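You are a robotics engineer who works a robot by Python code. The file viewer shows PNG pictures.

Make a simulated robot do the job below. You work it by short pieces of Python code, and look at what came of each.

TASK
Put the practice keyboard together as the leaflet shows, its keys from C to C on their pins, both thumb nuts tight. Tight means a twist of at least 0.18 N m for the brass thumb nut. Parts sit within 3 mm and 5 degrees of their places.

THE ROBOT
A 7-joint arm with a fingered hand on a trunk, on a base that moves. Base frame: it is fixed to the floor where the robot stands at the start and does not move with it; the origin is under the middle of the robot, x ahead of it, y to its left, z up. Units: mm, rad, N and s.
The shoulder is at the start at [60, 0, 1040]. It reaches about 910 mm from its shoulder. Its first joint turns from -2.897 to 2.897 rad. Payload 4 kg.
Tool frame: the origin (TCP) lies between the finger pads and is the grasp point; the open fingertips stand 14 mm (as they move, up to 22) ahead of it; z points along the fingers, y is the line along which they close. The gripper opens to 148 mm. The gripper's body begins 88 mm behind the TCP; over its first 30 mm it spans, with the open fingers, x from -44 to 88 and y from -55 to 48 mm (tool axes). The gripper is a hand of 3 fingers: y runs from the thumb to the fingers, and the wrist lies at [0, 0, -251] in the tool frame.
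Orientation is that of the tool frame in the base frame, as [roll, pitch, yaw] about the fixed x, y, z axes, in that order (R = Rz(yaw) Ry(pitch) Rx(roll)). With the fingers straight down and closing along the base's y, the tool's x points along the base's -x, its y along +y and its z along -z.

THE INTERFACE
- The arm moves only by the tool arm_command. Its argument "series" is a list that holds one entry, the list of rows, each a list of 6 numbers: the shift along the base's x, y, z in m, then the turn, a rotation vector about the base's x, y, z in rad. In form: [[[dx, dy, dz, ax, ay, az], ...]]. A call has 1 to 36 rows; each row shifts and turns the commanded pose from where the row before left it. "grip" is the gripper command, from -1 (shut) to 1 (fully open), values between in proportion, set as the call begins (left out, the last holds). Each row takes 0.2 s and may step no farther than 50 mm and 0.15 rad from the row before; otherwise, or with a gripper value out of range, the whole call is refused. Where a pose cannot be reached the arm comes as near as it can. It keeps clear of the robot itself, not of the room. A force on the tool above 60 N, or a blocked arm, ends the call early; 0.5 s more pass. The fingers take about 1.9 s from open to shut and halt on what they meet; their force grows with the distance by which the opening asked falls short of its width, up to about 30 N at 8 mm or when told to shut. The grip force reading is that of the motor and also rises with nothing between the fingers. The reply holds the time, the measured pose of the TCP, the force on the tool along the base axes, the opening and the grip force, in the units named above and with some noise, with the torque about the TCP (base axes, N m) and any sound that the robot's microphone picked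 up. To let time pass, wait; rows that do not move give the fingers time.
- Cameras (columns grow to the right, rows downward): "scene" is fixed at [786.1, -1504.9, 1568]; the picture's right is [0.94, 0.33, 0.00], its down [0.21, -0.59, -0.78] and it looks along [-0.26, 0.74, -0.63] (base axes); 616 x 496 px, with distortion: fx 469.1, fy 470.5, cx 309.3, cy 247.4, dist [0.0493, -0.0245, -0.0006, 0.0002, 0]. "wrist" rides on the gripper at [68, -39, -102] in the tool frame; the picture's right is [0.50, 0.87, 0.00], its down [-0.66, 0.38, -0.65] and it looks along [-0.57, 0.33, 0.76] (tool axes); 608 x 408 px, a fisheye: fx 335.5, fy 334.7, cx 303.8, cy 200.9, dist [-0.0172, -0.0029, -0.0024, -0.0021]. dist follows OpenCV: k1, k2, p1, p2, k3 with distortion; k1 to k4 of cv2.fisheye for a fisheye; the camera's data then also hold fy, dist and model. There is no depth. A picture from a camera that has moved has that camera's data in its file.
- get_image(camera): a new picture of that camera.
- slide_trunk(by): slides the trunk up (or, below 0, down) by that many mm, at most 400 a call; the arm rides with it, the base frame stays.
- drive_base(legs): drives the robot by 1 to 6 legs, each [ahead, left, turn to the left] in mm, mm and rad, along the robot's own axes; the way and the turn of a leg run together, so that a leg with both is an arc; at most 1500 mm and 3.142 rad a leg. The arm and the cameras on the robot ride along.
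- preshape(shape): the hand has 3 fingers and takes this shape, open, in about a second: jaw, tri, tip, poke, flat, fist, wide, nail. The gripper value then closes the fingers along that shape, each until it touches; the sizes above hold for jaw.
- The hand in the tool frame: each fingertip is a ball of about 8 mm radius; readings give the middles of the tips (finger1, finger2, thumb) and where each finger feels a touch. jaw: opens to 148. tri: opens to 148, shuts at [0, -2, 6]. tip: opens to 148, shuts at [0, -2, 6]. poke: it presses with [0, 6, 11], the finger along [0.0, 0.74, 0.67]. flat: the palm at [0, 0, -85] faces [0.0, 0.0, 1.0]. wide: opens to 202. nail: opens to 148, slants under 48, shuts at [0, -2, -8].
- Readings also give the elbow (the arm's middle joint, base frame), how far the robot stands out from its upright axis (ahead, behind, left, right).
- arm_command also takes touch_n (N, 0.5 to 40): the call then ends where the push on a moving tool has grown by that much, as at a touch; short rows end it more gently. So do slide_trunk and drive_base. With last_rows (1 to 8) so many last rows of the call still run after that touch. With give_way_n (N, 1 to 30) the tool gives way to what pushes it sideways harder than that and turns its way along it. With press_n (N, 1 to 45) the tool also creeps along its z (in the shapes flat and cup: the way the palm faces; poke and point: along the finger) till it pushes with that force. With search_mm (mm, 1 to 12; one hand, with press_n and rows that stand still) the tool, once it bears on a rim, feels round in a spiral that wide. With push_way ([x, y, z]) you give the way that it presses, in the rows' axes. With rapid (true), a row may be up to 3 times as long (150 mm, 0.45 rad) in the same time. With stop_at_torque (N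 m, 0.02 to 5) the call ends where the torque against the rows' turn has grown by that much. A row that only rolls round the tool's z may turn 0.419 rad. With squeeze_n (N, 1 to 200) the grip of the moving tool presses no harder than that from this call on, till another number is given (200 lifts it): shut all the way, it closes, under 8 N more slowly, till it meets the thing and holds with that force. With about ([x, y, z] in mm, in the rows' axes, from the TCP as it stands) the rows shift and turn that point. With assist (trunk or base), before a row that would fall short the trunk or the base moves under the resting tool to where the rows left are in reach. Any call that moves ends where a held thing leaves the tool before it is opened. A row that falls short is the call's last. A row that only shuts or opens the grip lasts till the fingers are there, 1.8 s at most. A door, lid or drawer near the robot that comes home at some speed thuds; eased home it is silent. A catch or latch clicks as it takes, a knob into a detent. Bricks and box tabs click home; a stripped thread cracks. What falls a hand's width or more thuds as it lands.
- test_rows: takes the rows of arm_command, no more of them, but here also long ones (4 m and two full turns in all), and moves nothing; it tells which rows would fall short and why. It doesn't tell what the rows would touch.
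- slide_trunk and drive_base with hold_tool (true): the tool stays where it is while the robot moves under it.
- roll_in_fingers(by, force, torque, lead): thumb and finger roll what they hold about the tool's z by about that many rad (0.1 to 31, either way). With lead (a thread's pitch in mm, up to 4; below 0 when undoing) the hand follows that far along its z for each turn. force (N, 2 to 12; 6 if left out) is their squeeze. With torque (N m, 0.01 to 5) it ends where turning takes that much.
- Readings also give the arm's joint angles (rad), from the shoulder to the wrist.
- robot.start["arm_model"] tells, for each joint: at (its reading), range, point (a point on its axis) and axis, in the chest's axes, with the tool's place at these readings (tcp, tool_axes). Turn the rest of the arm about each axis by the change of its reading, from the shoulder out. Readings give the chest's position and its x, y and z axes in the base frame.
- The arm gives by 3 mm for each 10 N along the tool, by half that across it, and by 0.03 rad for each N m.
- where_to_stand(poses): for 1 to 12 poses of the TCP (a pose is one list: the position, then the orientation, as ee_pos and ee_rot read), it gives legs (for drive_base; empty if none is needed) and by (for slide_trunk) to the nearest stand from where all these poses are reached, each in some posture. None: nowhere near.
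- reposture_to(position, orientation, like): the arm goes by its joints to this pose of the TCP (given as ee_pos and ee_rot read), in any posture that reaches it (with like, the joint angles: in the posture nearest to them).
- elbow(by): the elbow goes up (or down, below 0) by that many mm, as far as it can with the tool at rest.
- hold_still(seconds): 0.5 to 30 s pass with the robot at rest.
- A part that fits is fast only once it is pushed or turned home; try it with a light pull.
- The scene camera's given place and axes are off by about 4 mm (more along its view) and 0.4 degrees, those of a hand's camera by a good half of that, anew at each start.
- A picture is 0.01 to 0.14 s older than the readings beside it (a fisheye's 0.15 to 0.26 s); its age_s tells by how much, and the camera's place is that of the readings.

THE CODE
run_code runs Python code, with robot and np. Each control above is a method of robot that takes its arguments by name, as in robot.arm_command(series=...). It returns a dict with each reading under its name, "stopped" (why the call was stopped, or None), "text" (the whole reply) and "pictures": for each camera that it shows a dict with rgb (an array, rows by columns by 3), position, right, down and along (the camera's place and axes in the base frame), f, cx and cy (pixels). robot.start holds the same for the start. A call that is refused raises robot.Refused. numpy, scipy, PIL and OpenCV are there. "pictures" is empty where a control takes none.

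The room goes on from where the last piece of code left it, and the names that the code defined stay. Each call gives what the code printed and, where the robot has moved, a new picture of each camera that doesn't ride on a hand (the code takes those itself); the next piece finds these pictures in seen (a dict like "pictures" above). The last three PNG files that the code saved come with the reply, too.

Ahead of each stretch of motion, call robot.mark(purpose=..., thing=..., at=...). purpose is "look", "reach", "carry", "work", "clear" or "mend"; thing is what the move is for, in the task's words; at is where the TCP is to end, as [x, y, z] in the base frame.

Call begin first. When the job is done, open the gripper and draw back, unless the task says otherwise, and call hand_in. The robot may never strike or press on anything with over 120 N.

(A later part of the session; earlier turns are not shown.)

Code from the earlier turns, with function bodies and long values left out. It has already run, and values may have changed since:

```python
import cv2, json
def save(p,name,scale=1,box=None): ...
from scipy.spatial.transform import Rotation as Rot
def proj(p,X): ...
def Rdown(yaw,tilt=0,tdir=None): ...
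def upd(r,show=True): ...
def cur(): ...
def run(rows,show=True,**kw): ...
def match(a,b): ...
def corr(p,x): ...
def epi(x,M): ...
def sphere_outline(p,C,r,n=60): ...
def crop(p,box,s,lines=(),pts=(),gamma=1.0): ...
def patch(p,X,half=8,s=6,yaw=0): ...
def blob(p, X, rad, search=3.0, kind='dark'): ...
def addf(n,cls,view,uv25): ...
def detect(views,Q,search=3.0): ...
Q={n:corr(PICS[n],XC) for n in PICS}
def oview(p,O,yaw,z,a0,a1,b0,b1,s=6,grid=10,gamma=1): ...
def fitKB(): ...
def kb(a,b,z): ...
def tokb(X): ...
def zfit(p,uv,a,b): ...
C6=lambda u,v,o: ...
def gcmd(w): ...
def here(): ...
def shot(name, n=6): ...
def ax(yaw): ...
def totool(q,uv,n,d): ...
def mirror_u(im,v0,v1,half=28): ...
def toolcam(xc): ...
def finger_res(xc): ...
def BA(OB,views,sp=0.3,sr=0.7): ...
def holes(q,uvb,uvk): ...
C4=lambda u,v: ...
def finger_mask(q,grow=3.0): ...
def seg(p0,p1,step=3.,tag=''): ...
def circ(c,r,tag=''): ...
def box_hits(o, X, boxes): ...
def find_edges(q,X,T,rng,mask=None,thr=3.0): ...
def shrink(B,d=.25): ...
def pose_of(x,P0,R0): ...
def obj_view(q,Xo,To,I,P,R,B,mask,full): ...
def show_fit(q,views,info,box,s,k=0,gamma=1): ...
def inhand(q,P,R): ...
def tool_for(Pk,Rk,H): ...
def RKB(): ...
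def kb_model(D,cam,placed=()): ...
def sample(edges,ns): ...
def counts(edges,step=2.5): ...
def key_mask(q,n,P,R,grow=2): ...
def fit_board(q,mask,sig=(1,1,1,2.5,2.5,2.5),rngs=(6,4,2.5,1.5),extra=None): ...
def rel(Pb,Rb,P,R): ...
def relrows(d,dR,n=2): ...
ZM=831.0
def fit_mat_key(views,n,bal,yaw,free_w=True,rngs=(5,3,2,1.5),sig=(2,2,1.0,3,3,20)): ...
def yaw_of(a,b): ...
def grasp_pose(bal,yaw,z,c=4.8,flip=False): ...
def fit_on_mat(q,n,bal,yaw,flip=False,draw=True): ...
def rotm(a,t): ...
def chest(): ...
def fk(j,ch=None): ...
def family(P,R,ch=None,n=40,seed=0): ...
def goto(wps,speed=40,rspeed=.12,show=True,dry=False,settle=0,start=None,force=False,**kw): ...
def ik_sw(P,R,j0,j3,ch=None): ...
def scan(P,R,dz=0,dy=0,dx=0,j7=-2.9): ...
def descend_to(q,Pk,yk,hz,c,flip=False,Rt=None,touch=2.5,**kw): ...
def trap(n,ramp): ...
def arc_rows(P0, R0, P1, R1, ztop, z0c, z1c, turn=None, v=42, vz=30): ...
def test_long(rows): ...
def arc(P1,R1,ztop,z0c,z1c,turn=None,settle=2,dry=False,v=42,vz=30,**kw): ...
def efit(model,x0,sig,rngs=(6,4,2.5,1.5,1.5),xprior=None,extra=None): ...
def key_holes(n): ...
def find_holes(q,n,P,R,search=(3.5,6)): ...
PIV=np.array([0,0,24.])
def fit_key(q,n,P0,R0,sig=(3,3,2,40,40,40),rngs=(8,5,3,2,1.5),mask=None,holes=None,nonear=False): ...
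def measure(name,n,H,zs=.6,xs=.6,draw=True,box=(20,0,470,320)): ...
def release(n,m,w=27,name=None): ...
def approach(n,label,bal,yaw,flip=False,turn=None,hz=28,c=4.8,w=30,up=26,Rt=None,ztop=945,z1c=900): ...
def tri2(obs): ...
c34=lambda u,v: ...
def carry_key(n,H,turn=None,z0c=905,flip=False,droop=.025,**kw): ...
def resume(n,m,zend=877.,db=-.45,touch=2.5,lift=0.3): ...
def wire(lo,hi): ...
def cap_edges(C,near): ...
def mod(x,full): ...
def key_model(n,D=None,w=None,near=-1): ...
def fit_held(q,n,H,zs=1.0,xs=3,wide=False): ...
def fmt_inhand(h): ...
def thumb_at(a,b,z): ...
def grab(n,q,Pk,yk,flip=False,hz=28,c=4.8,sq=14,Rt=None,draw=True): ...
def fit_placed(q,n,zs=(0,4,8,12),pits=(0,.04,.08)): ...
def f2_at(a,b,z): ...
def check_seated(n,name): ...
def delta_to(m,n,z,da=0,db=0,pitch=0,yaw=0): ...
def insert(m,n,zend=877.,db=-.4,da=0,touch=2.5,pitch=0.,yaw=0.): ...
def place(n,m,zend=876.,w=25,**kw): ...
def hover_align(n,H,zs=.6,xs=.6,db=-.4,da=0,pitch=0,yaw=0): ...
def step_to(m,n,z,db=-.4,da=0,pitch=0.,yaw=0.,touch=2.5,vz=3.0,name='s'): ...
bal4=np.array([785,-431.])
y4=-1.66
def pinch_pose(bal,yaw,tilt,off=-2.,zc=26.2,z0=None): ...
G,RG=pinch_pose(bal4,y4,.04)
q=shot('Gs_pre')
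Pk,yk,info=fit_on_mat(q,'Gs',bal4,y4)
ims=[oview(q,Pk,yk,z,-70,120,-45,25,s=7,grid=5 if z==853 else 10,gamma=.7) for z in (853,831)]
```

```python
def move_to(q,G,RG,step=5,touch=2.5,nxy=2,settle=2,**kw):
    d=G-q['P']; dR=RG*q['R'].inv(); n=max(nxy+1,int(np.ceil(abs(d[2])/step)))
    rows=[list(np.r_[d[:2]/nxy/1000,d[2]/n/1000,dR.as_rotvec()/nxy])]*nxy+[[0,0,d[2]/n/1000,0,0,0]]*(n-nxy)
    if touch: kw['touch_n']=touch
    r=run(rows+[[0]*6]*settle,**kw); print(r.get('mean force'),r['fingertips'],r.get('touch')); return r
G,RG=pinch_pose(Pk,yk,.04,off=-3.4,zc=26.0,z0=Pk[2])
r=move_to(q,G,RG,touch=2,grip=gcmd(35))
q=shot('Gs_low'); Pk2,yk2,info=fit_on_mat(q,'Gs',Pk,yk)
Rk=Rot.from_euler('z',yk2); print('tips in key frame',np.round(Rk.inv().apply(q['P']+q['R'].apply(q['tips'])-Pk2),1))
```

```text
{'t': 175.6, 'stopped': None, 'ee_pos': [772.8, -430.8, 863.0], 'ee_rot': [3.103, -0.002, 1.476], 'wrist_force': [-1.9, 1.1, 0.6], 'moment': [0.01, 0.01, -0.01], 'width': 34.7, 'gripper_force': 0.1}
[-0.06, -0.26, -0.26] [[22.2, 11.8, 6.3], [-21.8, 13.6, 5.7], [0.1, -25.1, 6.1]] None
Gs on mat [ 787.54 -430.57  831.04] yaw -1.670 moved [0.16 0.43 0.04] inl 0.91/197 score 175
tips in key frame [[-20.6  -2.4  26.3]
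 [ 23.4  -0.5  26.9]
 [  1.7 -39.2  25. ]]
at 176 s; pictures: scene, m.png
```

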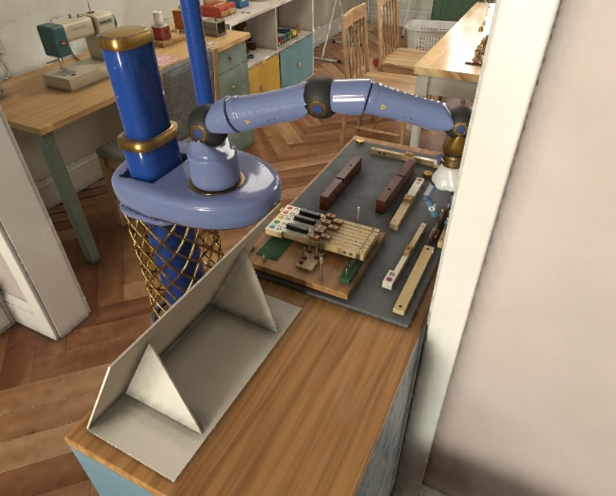

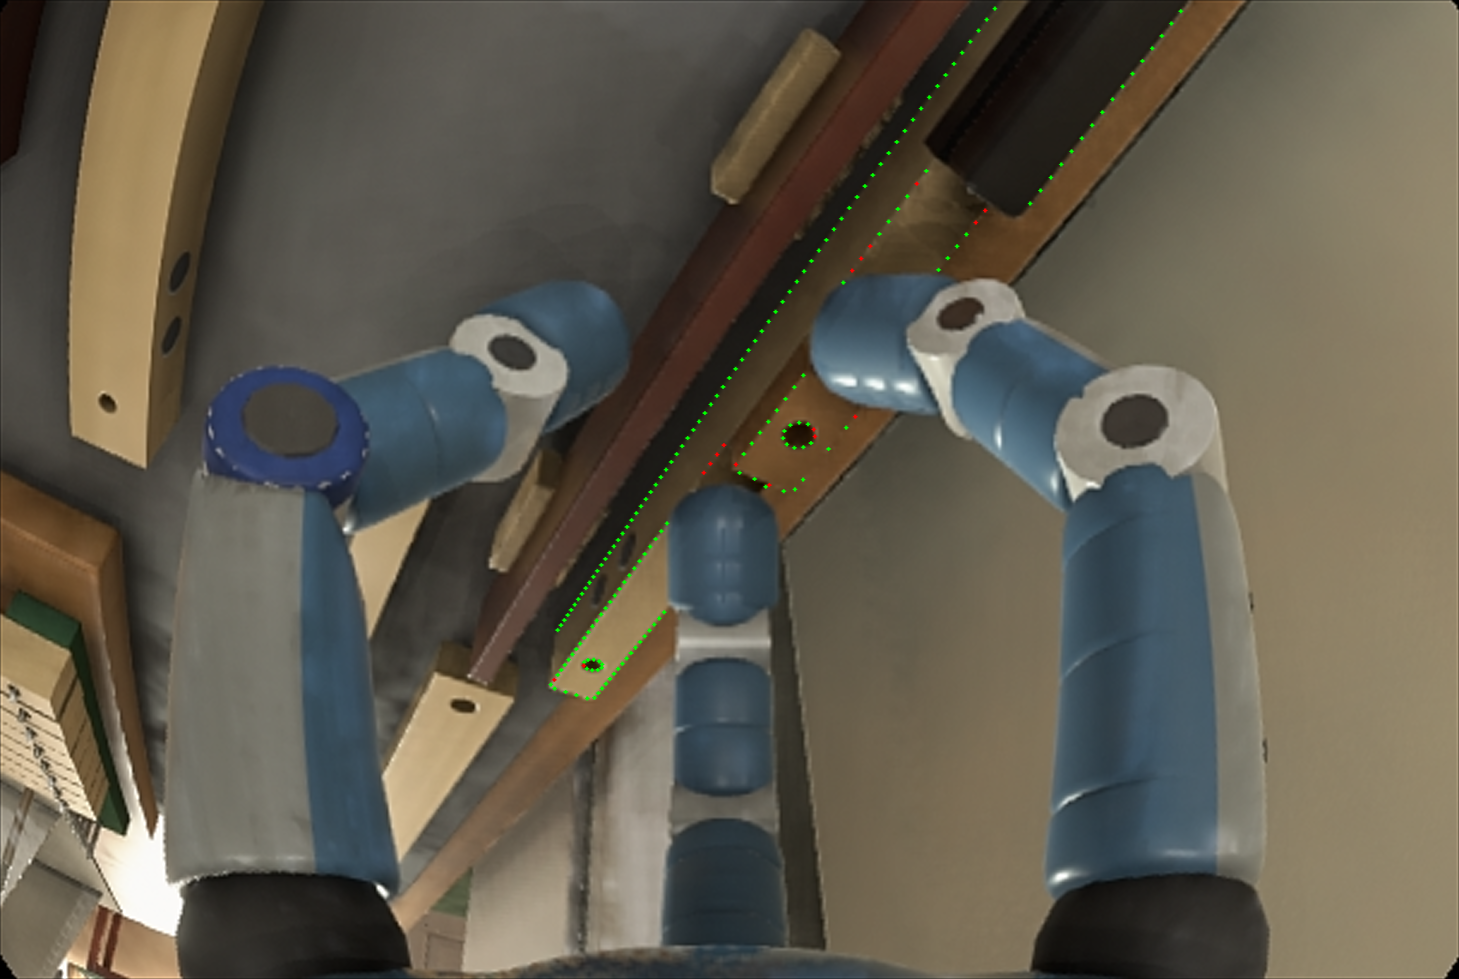

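```python
ea,eb=ax(yk2); d=-1.0*ea+np.array([0,0,-1.2])
r=run([list(np.r_[d/1000,0,0,0])]+[[0]*6]*2,touch_n=2); print(r.get('mean force'),r['fingertips'],r.get('touch'))
r=upd(robot.arm_command(series=[[[0]*6]],grip=gcmd(25),squeeze_n=10)); print(r['fingertips'],r.get('touch'))
q=shot('Gs_grip'); P,R,info=fit_key(q,'Gs',Pk2,Rot.from_euler('z',yk2),sig=(3,3,2,40,20,20))
print(P,R.as_euler('xyz'),info['inl'])
tok=lambda X:np.round(R.inv().apply(q['P']+q['R'].apply(np.array(X))-P),1)
print('tips',tok(q['tips'])); 
if r.get('touch'): print([None if t is None else tok(t) for t in r['touch']])
save(show_fit(q,info['views'],info,(130,0,480,310),3.2),'m.png')
```

```text
{'t': 176.4, 'stopped': None, 'ee_pos': [772.5, -431.6, 861.2], 'ee_rot': [3.102, -0.002, 1.476], 'wrist_force': [-0.5, 0.5, 0.2], 'moment': [-0.01, 0.0, -0.01], 'width': 34.7, 'gripper_force': 0.2}
[0.01, 0.03, 0.06] [[22.2, 11.8, 6.3], [-21.8, 13.6, 5.7], [0.1, -25.1, 6.1]] None
{'t': 177.3, 'stopped': None, 'ee_pos': [772.2, -431.5, 861.5], 'ee_rot': [3.102, -0.002, 1.476], 'wrist_force': [-0.2, 0.4, 3.9], 'moment': [0.02, 0.0, 0.01], 'width': 27.3, 'gripper_force': 9.4}
[[17.0, 6.2, 3.5], [-18.1, 6.1, 3.6], [-0.8, -14.8, 1.8]] [[11.0, 5.4, 7.2], [-11.7, 5.1, 6.7], [0.9, -11.3, 8.5]]
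[ 788.64 -432.1   831.03] [ 0.07 -0.01 -1.67] 0.5504587155963303
tips [[-16.3  -7.9  29.5]
 [ 18.8  -7.9  28.8]
 [  1.5 -28.8  31.6]]
[array([-10.4,  -8.8,  25.7]), array([12.3, -9. , 25.9]), array([ -0.3, -25.5,  24.8])]
at 177 s; pictures: scene, m.png
```

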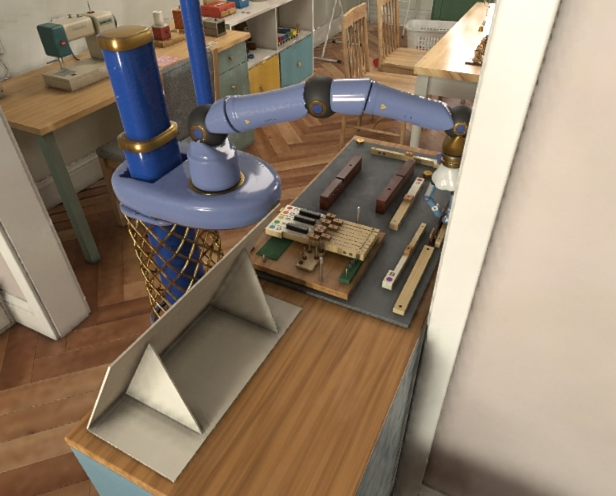

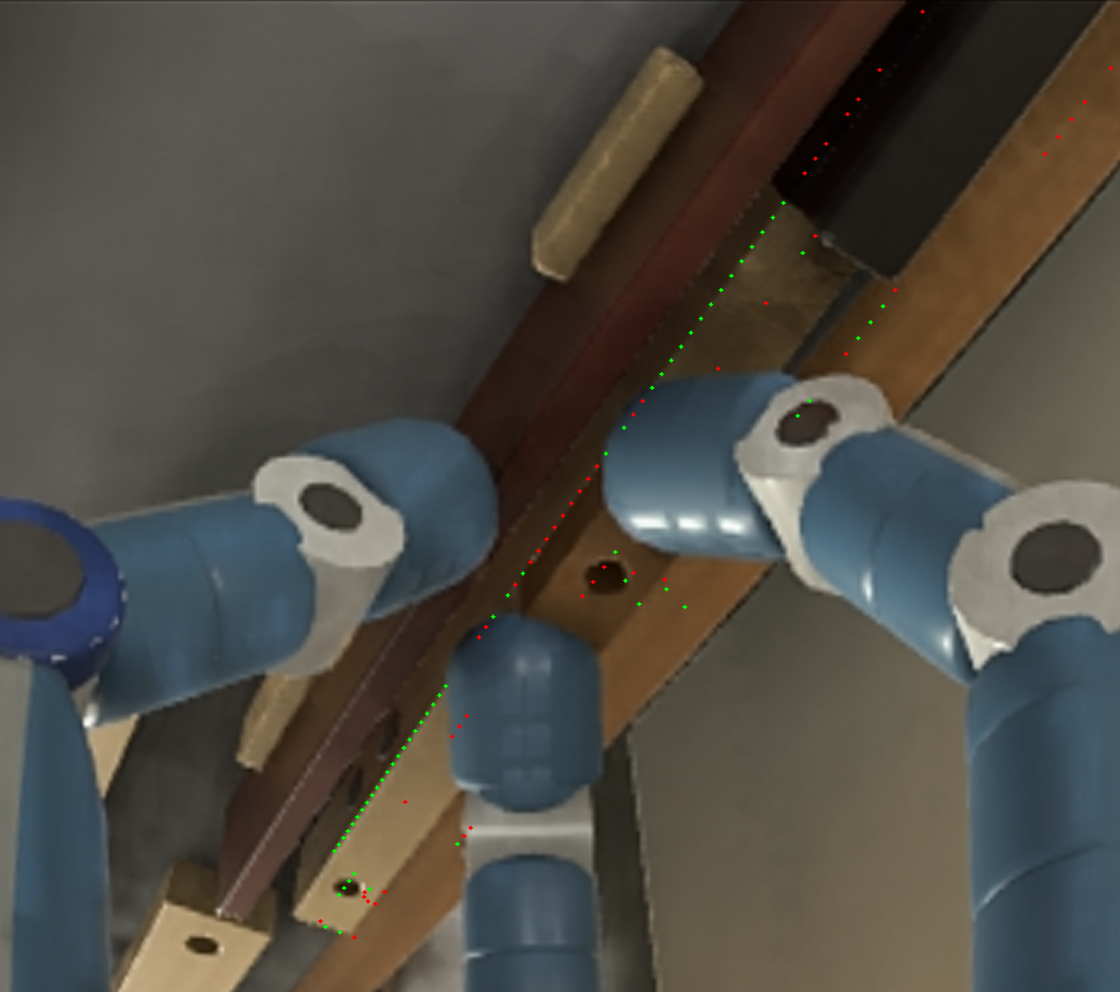

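```python
best=None
for db in (-3,-5,-7):
  for rl in (0,.1,.2):
    P0=Pk2+db*eb; P,R,info=fit_key(q,'Gs',P0,Rot.from_euler('z',yk2)*Rot.from_rotvec([rl,0,0]),sig=(3,3,1.5,80,20,20),rngs=(5,3,2,1.5))
    print(db,rl,Rk.inv().apply(P-Pk2),np.round(R.as_euler('xyz'),3),'%.2f %.0f'%(info['inl'],info['score']))
    if best is None or info['score']>best[2]['score']: best=(P,R,info)
P,R,info=best
print('tips',tok(q['tips'])); print([None if t is None else tok(t) for t in r['touch']])
print('in old key frame',[np.round(Rk.inv().apply(q['P']+q['R'].apply(np.array(t))-Pk2),1) for t in r['touch']])
save(show_fit(q,info['views'],info,(130,0,480,310),3.2),'m.png')
save(crop(q,(220,100,400,300),6,gamma=.55),'a.png')
print(r['text'])
```

```text
-3 0 [ 0.16 -3.92  0.4 ] [-0.01 -0.02 -1.7 ] 0.59 67
-3 0.1 [ 2.49 -5.12 -0.3 ] [ 0.03 -0.01 -1.67] 0.80 127
-3 0.2 [ 2.46 -5.11 -0.25] [ 0.03 -0.01 -1.67] 0.80 126
-5 0 [ 2.46 -5.24 -0.26] [ 0.03 -0.01 -1.67] 0.80 128
-5 0.1 [ 2.42 -5.24 -0.2 ] [ 0.03 -0.01 -1.67] 0.80 128
-5 0.2 [ 1.04 -3.72  0.56] [ 0.18 -0.   -1.69] 0.51 62
-7 0 [ 2.44 -5.26 -0.22] [ 0.03 -0.01 -1.67] 0.81 128
-7 0.1 [-0.28 -5.55  0.73] [ 0.2  -0.01 -1.67] 0.45 38
-7 0.2 [ 1.   -3.81  1.03] [ 0.35  0.01 -1.69] 0.68 35
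tips [[-17.6  -2.8  29.1]
 [ 17.5  -2.9  28.6]
 [  0.2 -23.8  30.3]]
[array([-11.6,  -3.5,  25.3]), array([11.1, -3.8, 25.6]), array([ -1.5, -20.2,  23.6])]
in old key frame [array([-9.3, -9.5, 24.8]), array([13.4, -9.7, 25.3]), array([  0.8, -26. ,  22.8])]
t: 177.3
ee_pos: [772.2, -431.5, 861.5]
ee_rot: [3.102, -0.002, 1.476]
wrist_force: [-0.2, 0.4, 3.9]
mean force: [-0.18, 0.22, 0.04]
moment: [0.02, 0.0, 0.01]
width: 27.3
gripper_force: 9.4
shape: jaw
fingertips: [[17.0, 6.2, 3.5], [-18.1, 6.1, 3.6], [-0.8, -14.8, 1.8]]
touch: [[11.0, 5.4, 7.2], [-11.7, 5.1, 6.7], [0.9, -11.3, 8.5]]
joint angles: [-0.112, 1.126, 0.25, 0.688, -0.239, 1.306, 0.258]
elbow: [442.7, -475.5, 1149.9]
joints allow a turn about the tool's z of: [2.967, -3.491]
trunk travel left (down, up): [-473.0, 117.0]
robot x, y, heading: [62.0, -474.9, -0.116]
stands out: [745.0, 319.0, 310.0, 292.0]
chest position: [62.8, -475.3, 1038.6]
chest axes: [[0.9937, -0.1124, 0.0], [0.1124, 0.9937, -0.0001], [0.0, 0.0001, 1.0]]
at 177 s; pictures: m.png, a.png
```

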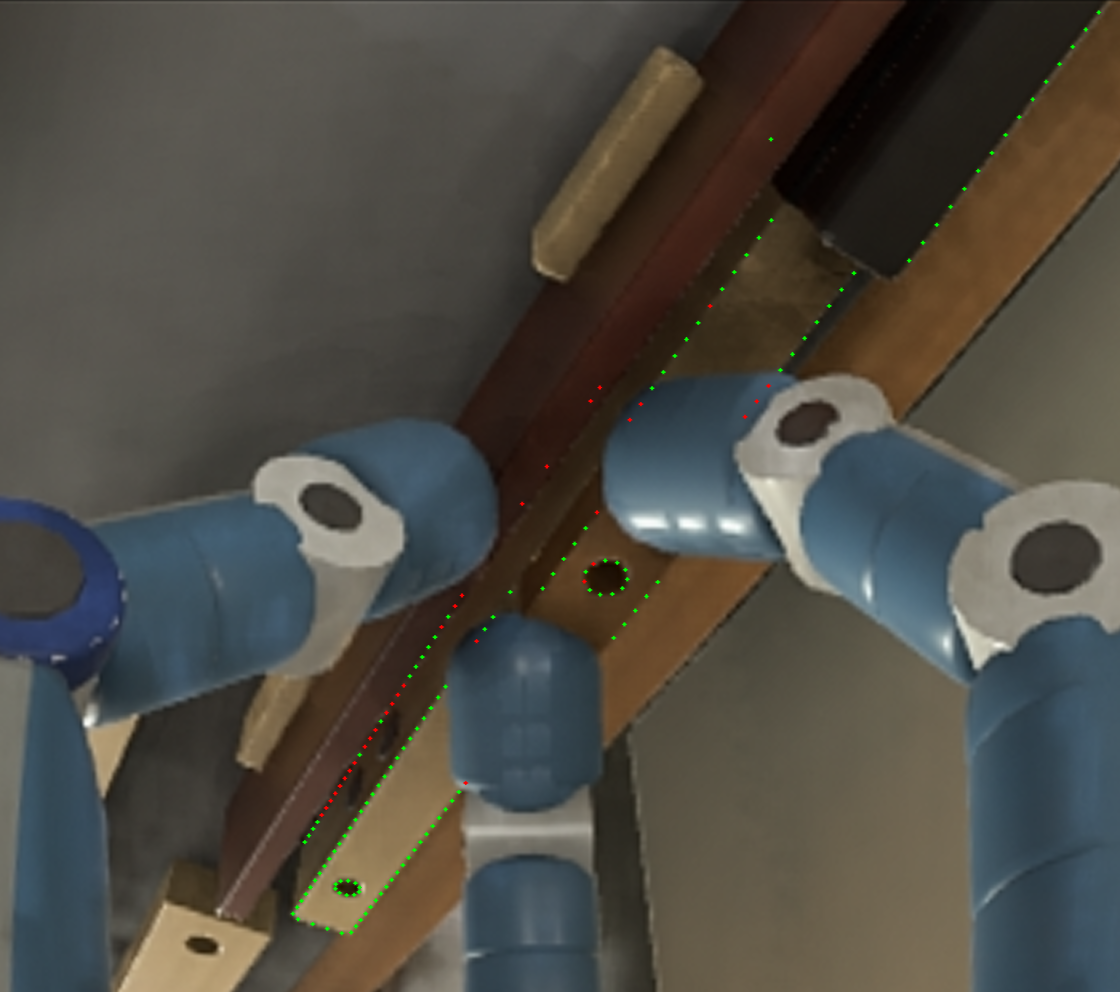

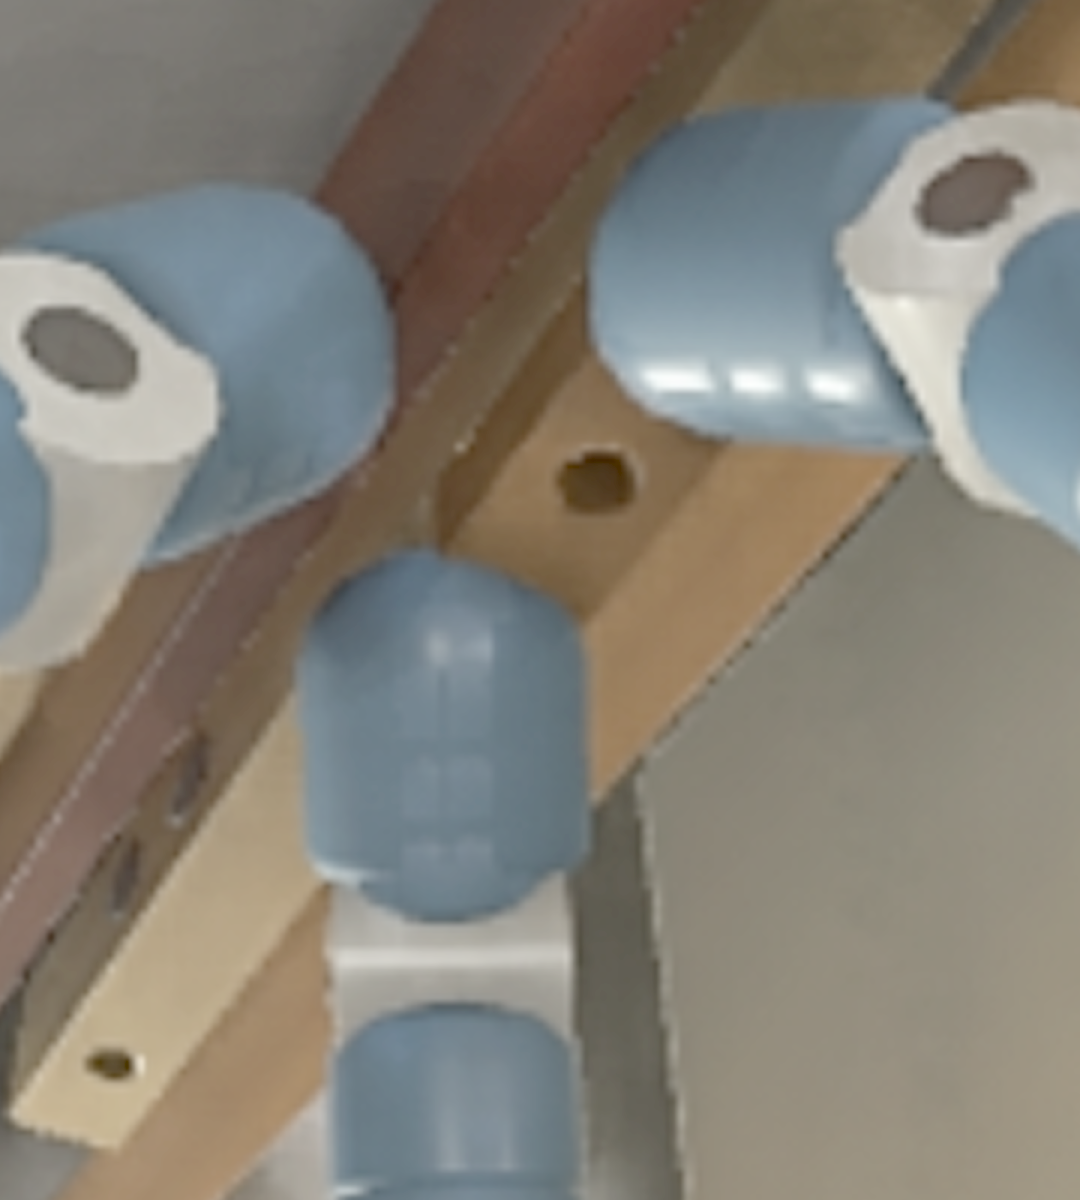

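```python
H0=inhand(q,P,R); print(fmt_inhand(H0))
robot.mark(purpose='carry',thing='the G# key',at=(here()[0]+[0,0,8]).tolist())
r=run([[0,0,.004,0,0,0]]*2+[[0]*6]*2); print(r.get('mean force'),r['fingertips'],r.get('touch'))
q=shot('Gs_lift')
def fit_multi(q,n,cands,sig=(3,3,2,80,30,20)):
    best=None
    for P0,R0 in cands:
        P,R,info=fit_key(q,n,P0,R0,sig=sig,rngs=(5,3,2,1.5))
        if best is None or info['score']>best[2]['score']: best=(P,R,info)
    return best
Pn=q['P']+q['R'].apply(H0[0]); Rn=q['R']*H0[1]
P,R,info=fit_multi(q,'Gs',[(Pn+db*eb+[0,0,dz],Rn*Rot.from_rotvec([rl,pt,0])) for db in (0,-2.5) for dz in (0,-4,-8,3) for rl in (0,.12,-.12) for pt in (0,.03)])
print(Rk.inv().apply(P-Pk2),np.round(R.as_euler('xyz'),3),'%.2f %.0f'%(info['inl'],info['score'])); print(fmt_inhand(inhand(q,P,R)))
print('tips',tok(q['tips'])); print([None if t is None else tok(t) for t in (r.get('touch') or [])])
save(show_fit(q,info['views'],info,(130,0,480,310),3.2),'m.png')
```

```text
in hand [-0.85  8.55 32.43] rot(mrad) [-14.9  -9.5   0.7]
{'t': 178.4, 'stopped': None, 'ee_pos': [773.1, -430.5, 869.7], 'ee_rot': [3.102, -0.002, 1.476], 'wrist_force': [0.3, -0.1, 0.2], 'moment': [-0.03, 0.0, -0.01], 'width': 25.0, 'gripper_force': 0.1}
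[0.3, -0.43, 0.12] [[18.3, 10.8, 6.1], [-18.5, 11.1, 6.7], [0.3, -21.2, 5.6]] None
[ 0.79 -5.36 -0.46] [ 0.01 -0.   -1.68] 0.87 175
in hand [-0.27  7.96 39.64] rot(mrad) [-34.2  -5.3 -15. ]
tips [[-18.4   1.4  33.7]
 [ 18.4   2.3  32.9]
 [  0.1 -30.3  33. ]]
[]
at 178 s; pictures: scene, m.png
```

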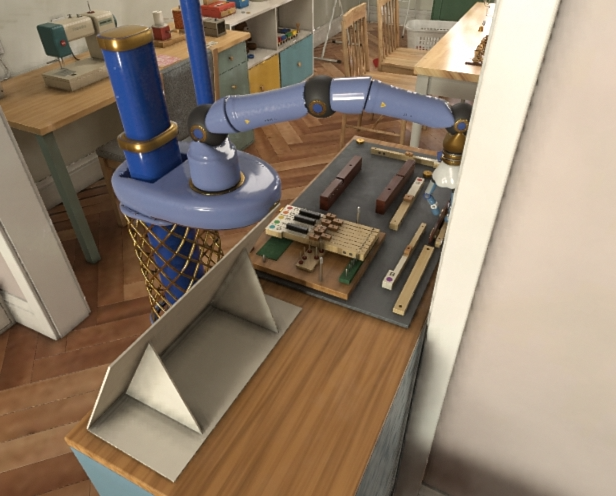

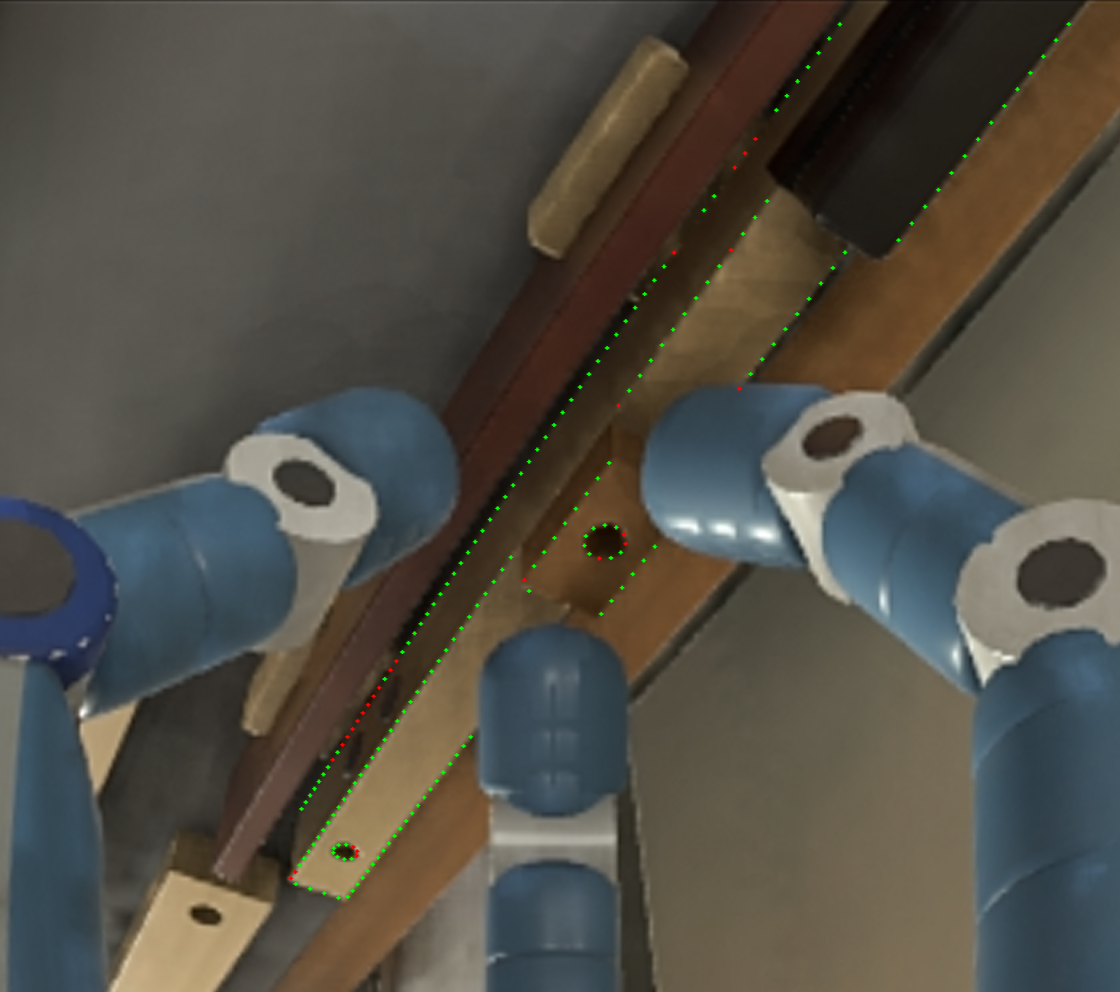

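```python
Pk3=P.copy(); Pk3[2]=831.; yk3=R.as_euler('xyz')[2]
save(np.vstack([np.hstack([crop(Q[n],(0,0,608,408),1.2) for n in a]) for a in (['F_pre','E_pre'],['k3c','k1'],['k3','a1'])]),'a.png')
save(crop(Q['Gs_lift'],(0,0,608,408),2.2,gamma=.7),'b.png')
print([ (n,Q[n]['position']) for n in ['F_pre','E_pre','k3c','k1','k3','a1']])
```

```text
[('F_pre', array([ 714.06, -125.87,  988.3 ])), ('E_pre', array([682.22, -37.84, 986.35])), ('k3c', array([ 525.3 , -504.42, 1093.29])), ('k1', array([ 323.29, -718.41, 1101.11])), ('k3', array([ 524.82, -504.88, 1093.92])), ('a1', array([ 183.81, -749.09, 1271.37]))]
at 178 s; pictures: a.png, b.png
```

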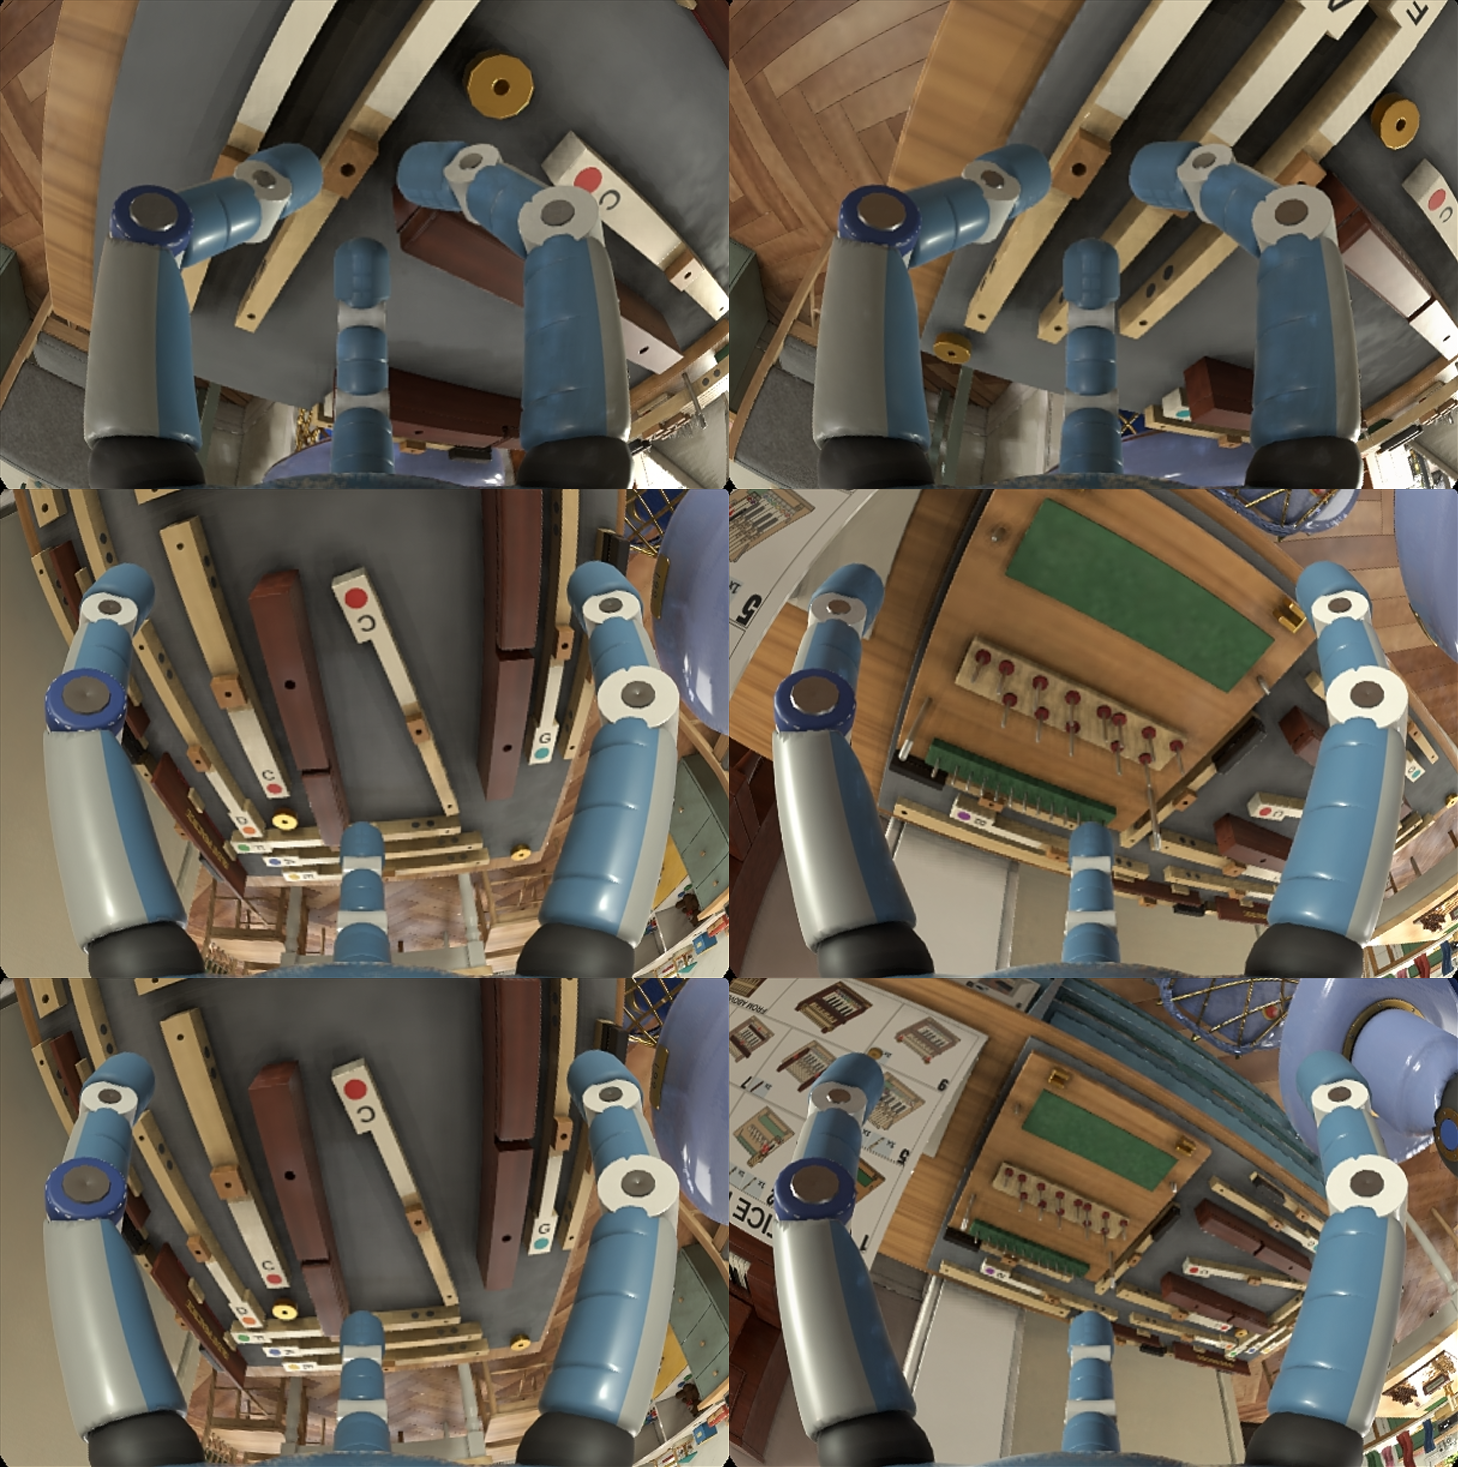

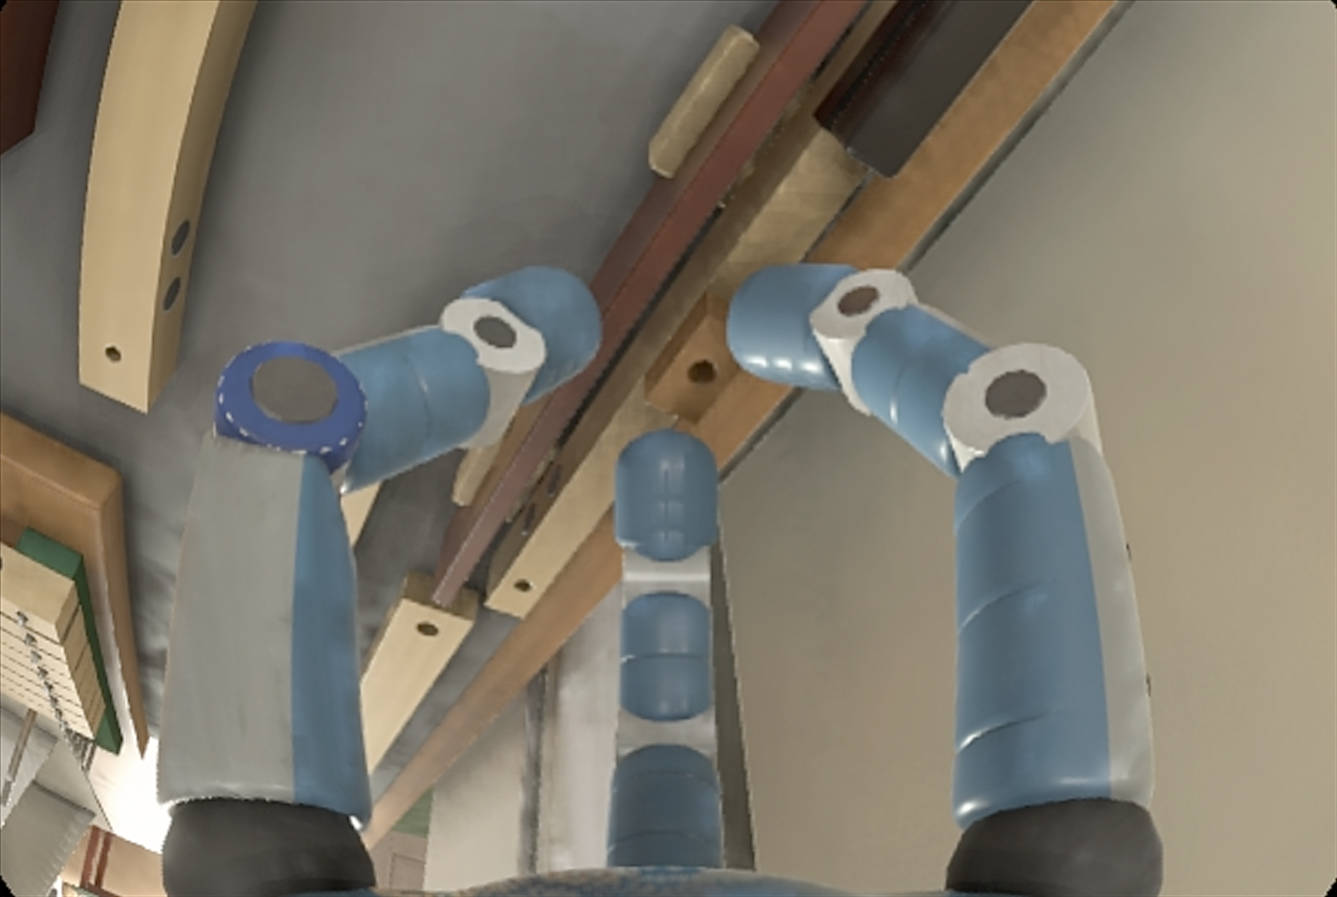

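```python
def pano(p,az0,az1,el0,el1,s=14):
    A,E=np.meshgrid(np.arange(az1,az0,-1/s),np.arange(el1,el0,-1/s*2)); a=np.radians(A.ravel()); e=np.radians(E.ravel())
    X=p['position']+1000*np.c_[np.cos(e)*np.cos(a),np.cos(e)*np.sin(a),np.sin(e)]
    uv=proj(p,X).astype(np.float32).reshape(*A.shape,2); im=cv2.remap(p['rgb'],uv[...,0],uv[...,1],cv2.INTER_CUBIC); im=(255*(im/255.)**.7).astype(np.uint8)
    for t in np.arange(np.ceil(az0/5)*5,az1,5):
        u=int((az1-t)*s); im[::10,u:u+1]=(0,255,255); cv2.putText(im,str(int(t)),(u+1,11),0,.4,(255,0,0),1)
    return im
ims=[pano(Q['k3c'],-10,80,-50,-15),pano(Q['k2'],-30,60,-50,-15),pano(Q['k1'],-30,60,-45,-15),pano(Q['Gs_lift'],-110,-20,-55,-15),pano(Q['D_high'],-110,-20,-55,-15)]
save(np.vstack([i[:,:1260] for i in ims]),'a.png')
print([ (n,Q[n]['position']) for n in ['k3c','k2','k1','Gs_lift','D_high']])
```

```text
[('k3c', array([ 525.3 , -504.42, 1093.29])), ('k2', array([ 430.41, -648.75, 1093.21])), ('k1', array([ 323.29, -718.41, 1101.11])), ('Gs_lift', array([ 737.48, -359.  ,  971.18])), ('D_high', array([ 698.09, -238.92, 1062.8 ]))]
at 178 s; pictures: a.png
```

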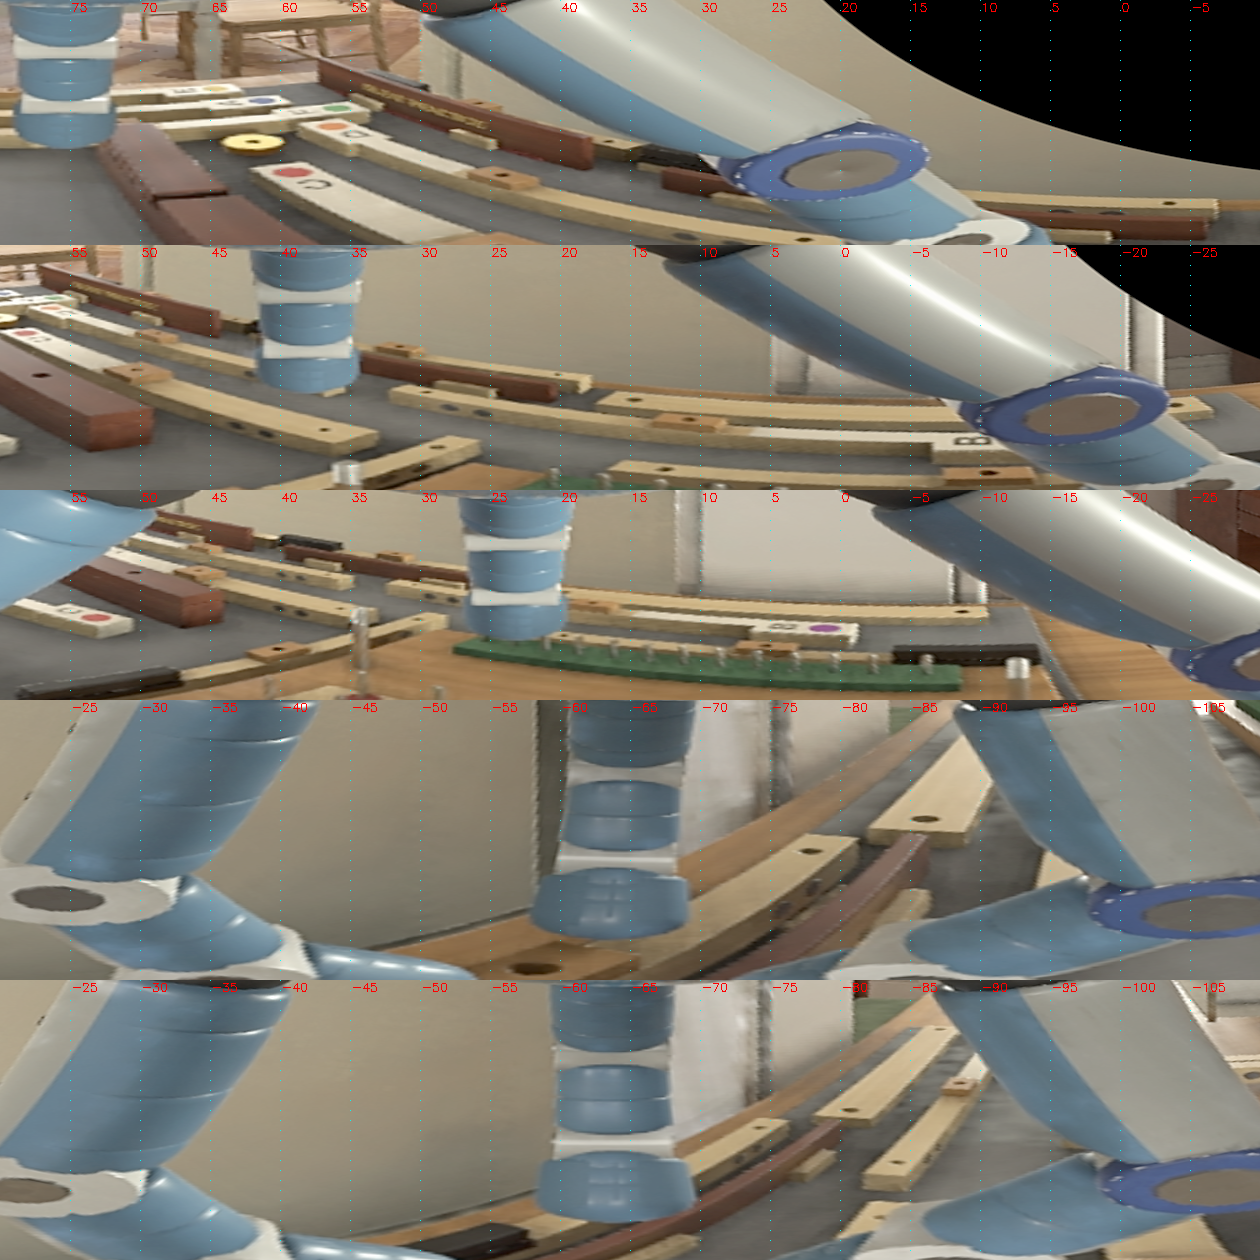

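```python
def pinch2(bal,yaw,tilt,off=0.,zc=25.,z0=831.):
    R=Rdown(yaw+np.pi/3,tilt,yaw+np.pi/2); b=np.array([-np.sin(yaw),np.cos(yaw),0])
    mid=np.array([bal[0],bal[1],z0+zc])+off*b
    return mid-R.apply([9.27,-5.35,6.]),R
G,RG=pinch2(Pk3,yk3,.115,off=0.5); print(G)
Rk3=Rot.from_euler('z',yk3); tp=np.array([[21.9,12.65,6],[-21.9,12.65,6],[0,-25.3,6]]); print(np.round(Rk3.inv().apply(G+RG.apply(tp)-Pk3),1))
P0,R0=here()
wps=[(P0+[0,0,8],R0),(G+[0,0,15],RG)]
goto(wps+[(G,RG),(G+11*ax(yk3)[1],RG)],dry=True)
robot.mark(purpose='mend',thing='the G# key',at=G.tolist())
goto(wps,speed=12,rspeed=.14,settle=2,grip=gcmd(35))
q=shot('Gs_m2'); P,R,info=fit_key(q,'Gs',Pk3,Rk3,sig=(3,3,.8,3,3,30),rngs=(6,4,2.5,1.5)); print(P,R.as_euler('xyz'),info['inl'],info['score'])
print('tips',tok(q['tips'])); save(show_fit(q,info['views'],info,(0,0,608,408),2.4),'m.png')
```

```text
[ 792.52 -431.97  863.19]
[[-21.9  -1.4  24.8]
 [ -0.   36.3  29.1]
 [ 21.9  -1.4  24.8]]
11 every row is in reach
fingertips at the last pose, as now bent (base frame): [[796.0, -414.0, 857.0], [825.0, -436.0, 860.0], [792.0, -451.0, 856.0]]
{'t': 181.0, 'stopped': None, 'ee_pos': [792.8, -431.6, 878.4], 'ee_rot': [3.075, 0.101, 2.502], 'wrist_force': [-0.2, 0.0, 0.0], 'moment': [0.0, 0.01, 0.01], 'width': 32.7, 'gripper_force': 0.1}
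err [-0.24 -0.01 -0.57] [ 5.6 -6.8 -1.7] j [-0.072, 1.127, 0.382, 0.668, -0.382, 1.271, -0.73] tips [[21.2, 12.9, 6.2], [-21.9, 12.8, 6.0], [-0.1, -24.9, 5.1]]
[ 781.6  -430.65  830.83] [ 0.    0.   -1.68] 0.7660818713450293 118.13248122662213
tips [[-21.7  -0.2  39.3]
 [  0.1  36.7  43.9]
 [ 21.7  -1.   40.1]]
at 181 s; pictures: scene, m.png
```

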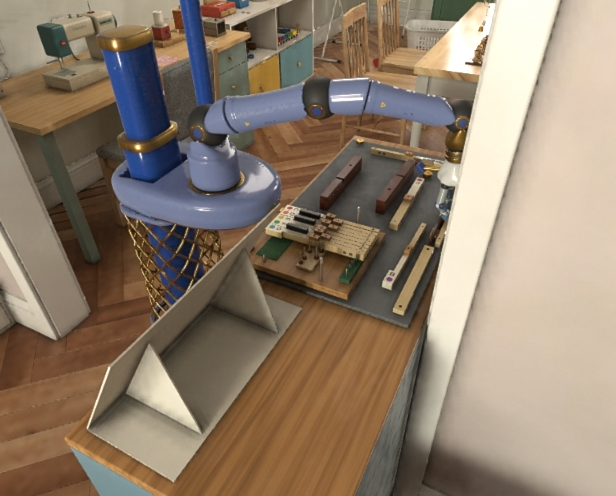

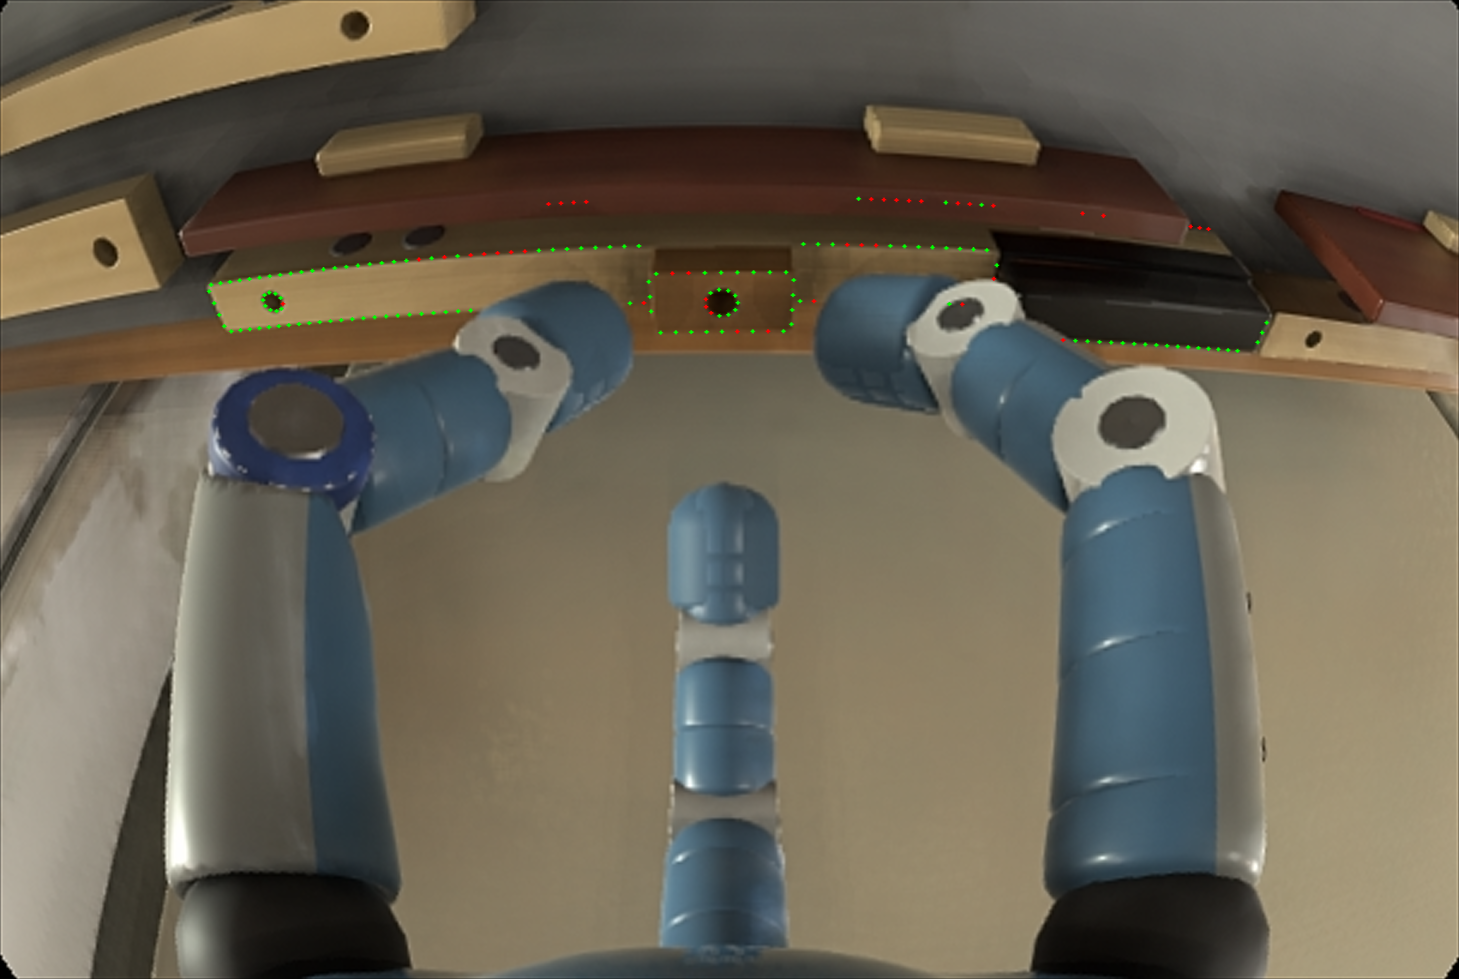

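```python
Pk3=P.copy(); yk3=R.as_euler('xyz')[2]; Rk3=Rot.from_euler('z',yk3); ea,eb=ax(yk3)
r=run([[0,0,-.0051,0,0,0]]*3+[[0]*6]*2,touch_n=2); print(r.get('mean force'),r['fingertips'],r.get('touch'))
q=shot('Gs_m2low'); P,R,info=fit_key(q,'Gs',Pk3,Rk3,sig=(3,3,.8,3,3,30),rngs=(6,4,2.5,1.5)); print(P,R.as_euler('xyz'),info['inl'],info['score']); print('tips',tok(q['tips']))
r=upd(robot.arm_command(series=[[[0]*6]],grip=gcmd(24.5),squeeze_n=3)); print(r['fingertips'],r.get('touch'))
q=shot('Gs_m2grip')
P,R,info=fit_multi(q,'Gs',[(Pk3+db*eb+[0,0,dz],Rk3*Rot.from_rotvec([rl,0,0])) for db in (0,2.5,5) for dz in (0,2) for rl in (0,-.12)])
print(Rk.inv().apply(P-Pk2),np.round(R.as_euler('xyz'),3),'%.2f %.0f'%(info['inl'],info['score']))
print('tips',tok(q['tips'])); print([None if t is None else tok(t) for t in (r.get('touch') or [])])
save(show_fit(q,info['views'],info,(60,30,560,280),2.8),'m.png')
```

```text
{'t': 182.4, 'stopped': "stopped in row 5: the force on the tool changed by as much as was asked; the commanded pose now lies on the row's line, as far along as the tool got", 'ee_pos': [792.2, -432.2, 864.6], 'ee_rot': [3.075, 0.101, 2.501], 'wrist_force': [-0.2, -0.7, 0.4], 'moment': [0.04, 0.02, -0.01], 'width': 33.5, 'gripper_force': 0.0}
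STOPPED stopped in row 5: the force on the tool changed by as much as was asked; the commanded pose now lies on the row's line, as far along as the tool got
[-0.87, 0.34, 1.72] [[21.2, 12.9, 6.2], [-21.9, 12.8, 6.0], [0.3, -25.7, 5.5]] [[24.4, 8.1, 15.8], None, [5.0, -28.3, 15.2]]
[ 781.68 -430.61  831.39] [-0.    0.   -1.67] 0.7142857142857143 107.78201610876276
tips [[-21.7  -0.1  25.5]
 [  0.4  36.7  30.2]
 [ 22.2  -1.8  25.8]]
{'t': 183.5, 'stopped': None, 'ee_pos': [792.3, -432.2, 864.3], 'ee_rot': [3.075, 0.101, 2.501], 'wrist_force': [-0.4, 0.3, 0.3], 'moment': [0.01, 0.01, -0.05], 'width': 29.2, 'gripper_force': 3.1}
[[17.9, 10.6, 4.0], [-14.9, 8.6, 4.1], [-0.3, -20.7, 4.5]] [[14.9, 4.8, 7.2], None, [3.3, -14.9, 6.5]]
[ 1.24 -0.32  1.41] [ 0.21  0.01 -1.69] 0.67 107
tips [[-18.7   1.5  26.7]
 [ -0.7  28.8  24. ]
 [ 17.5   1.6  26.2]]
[array([-12.2,   0.9,  23.5]), None, array([10.7,  1.2, 24.2])]
at 184 s; pictures: scene, m.png
```

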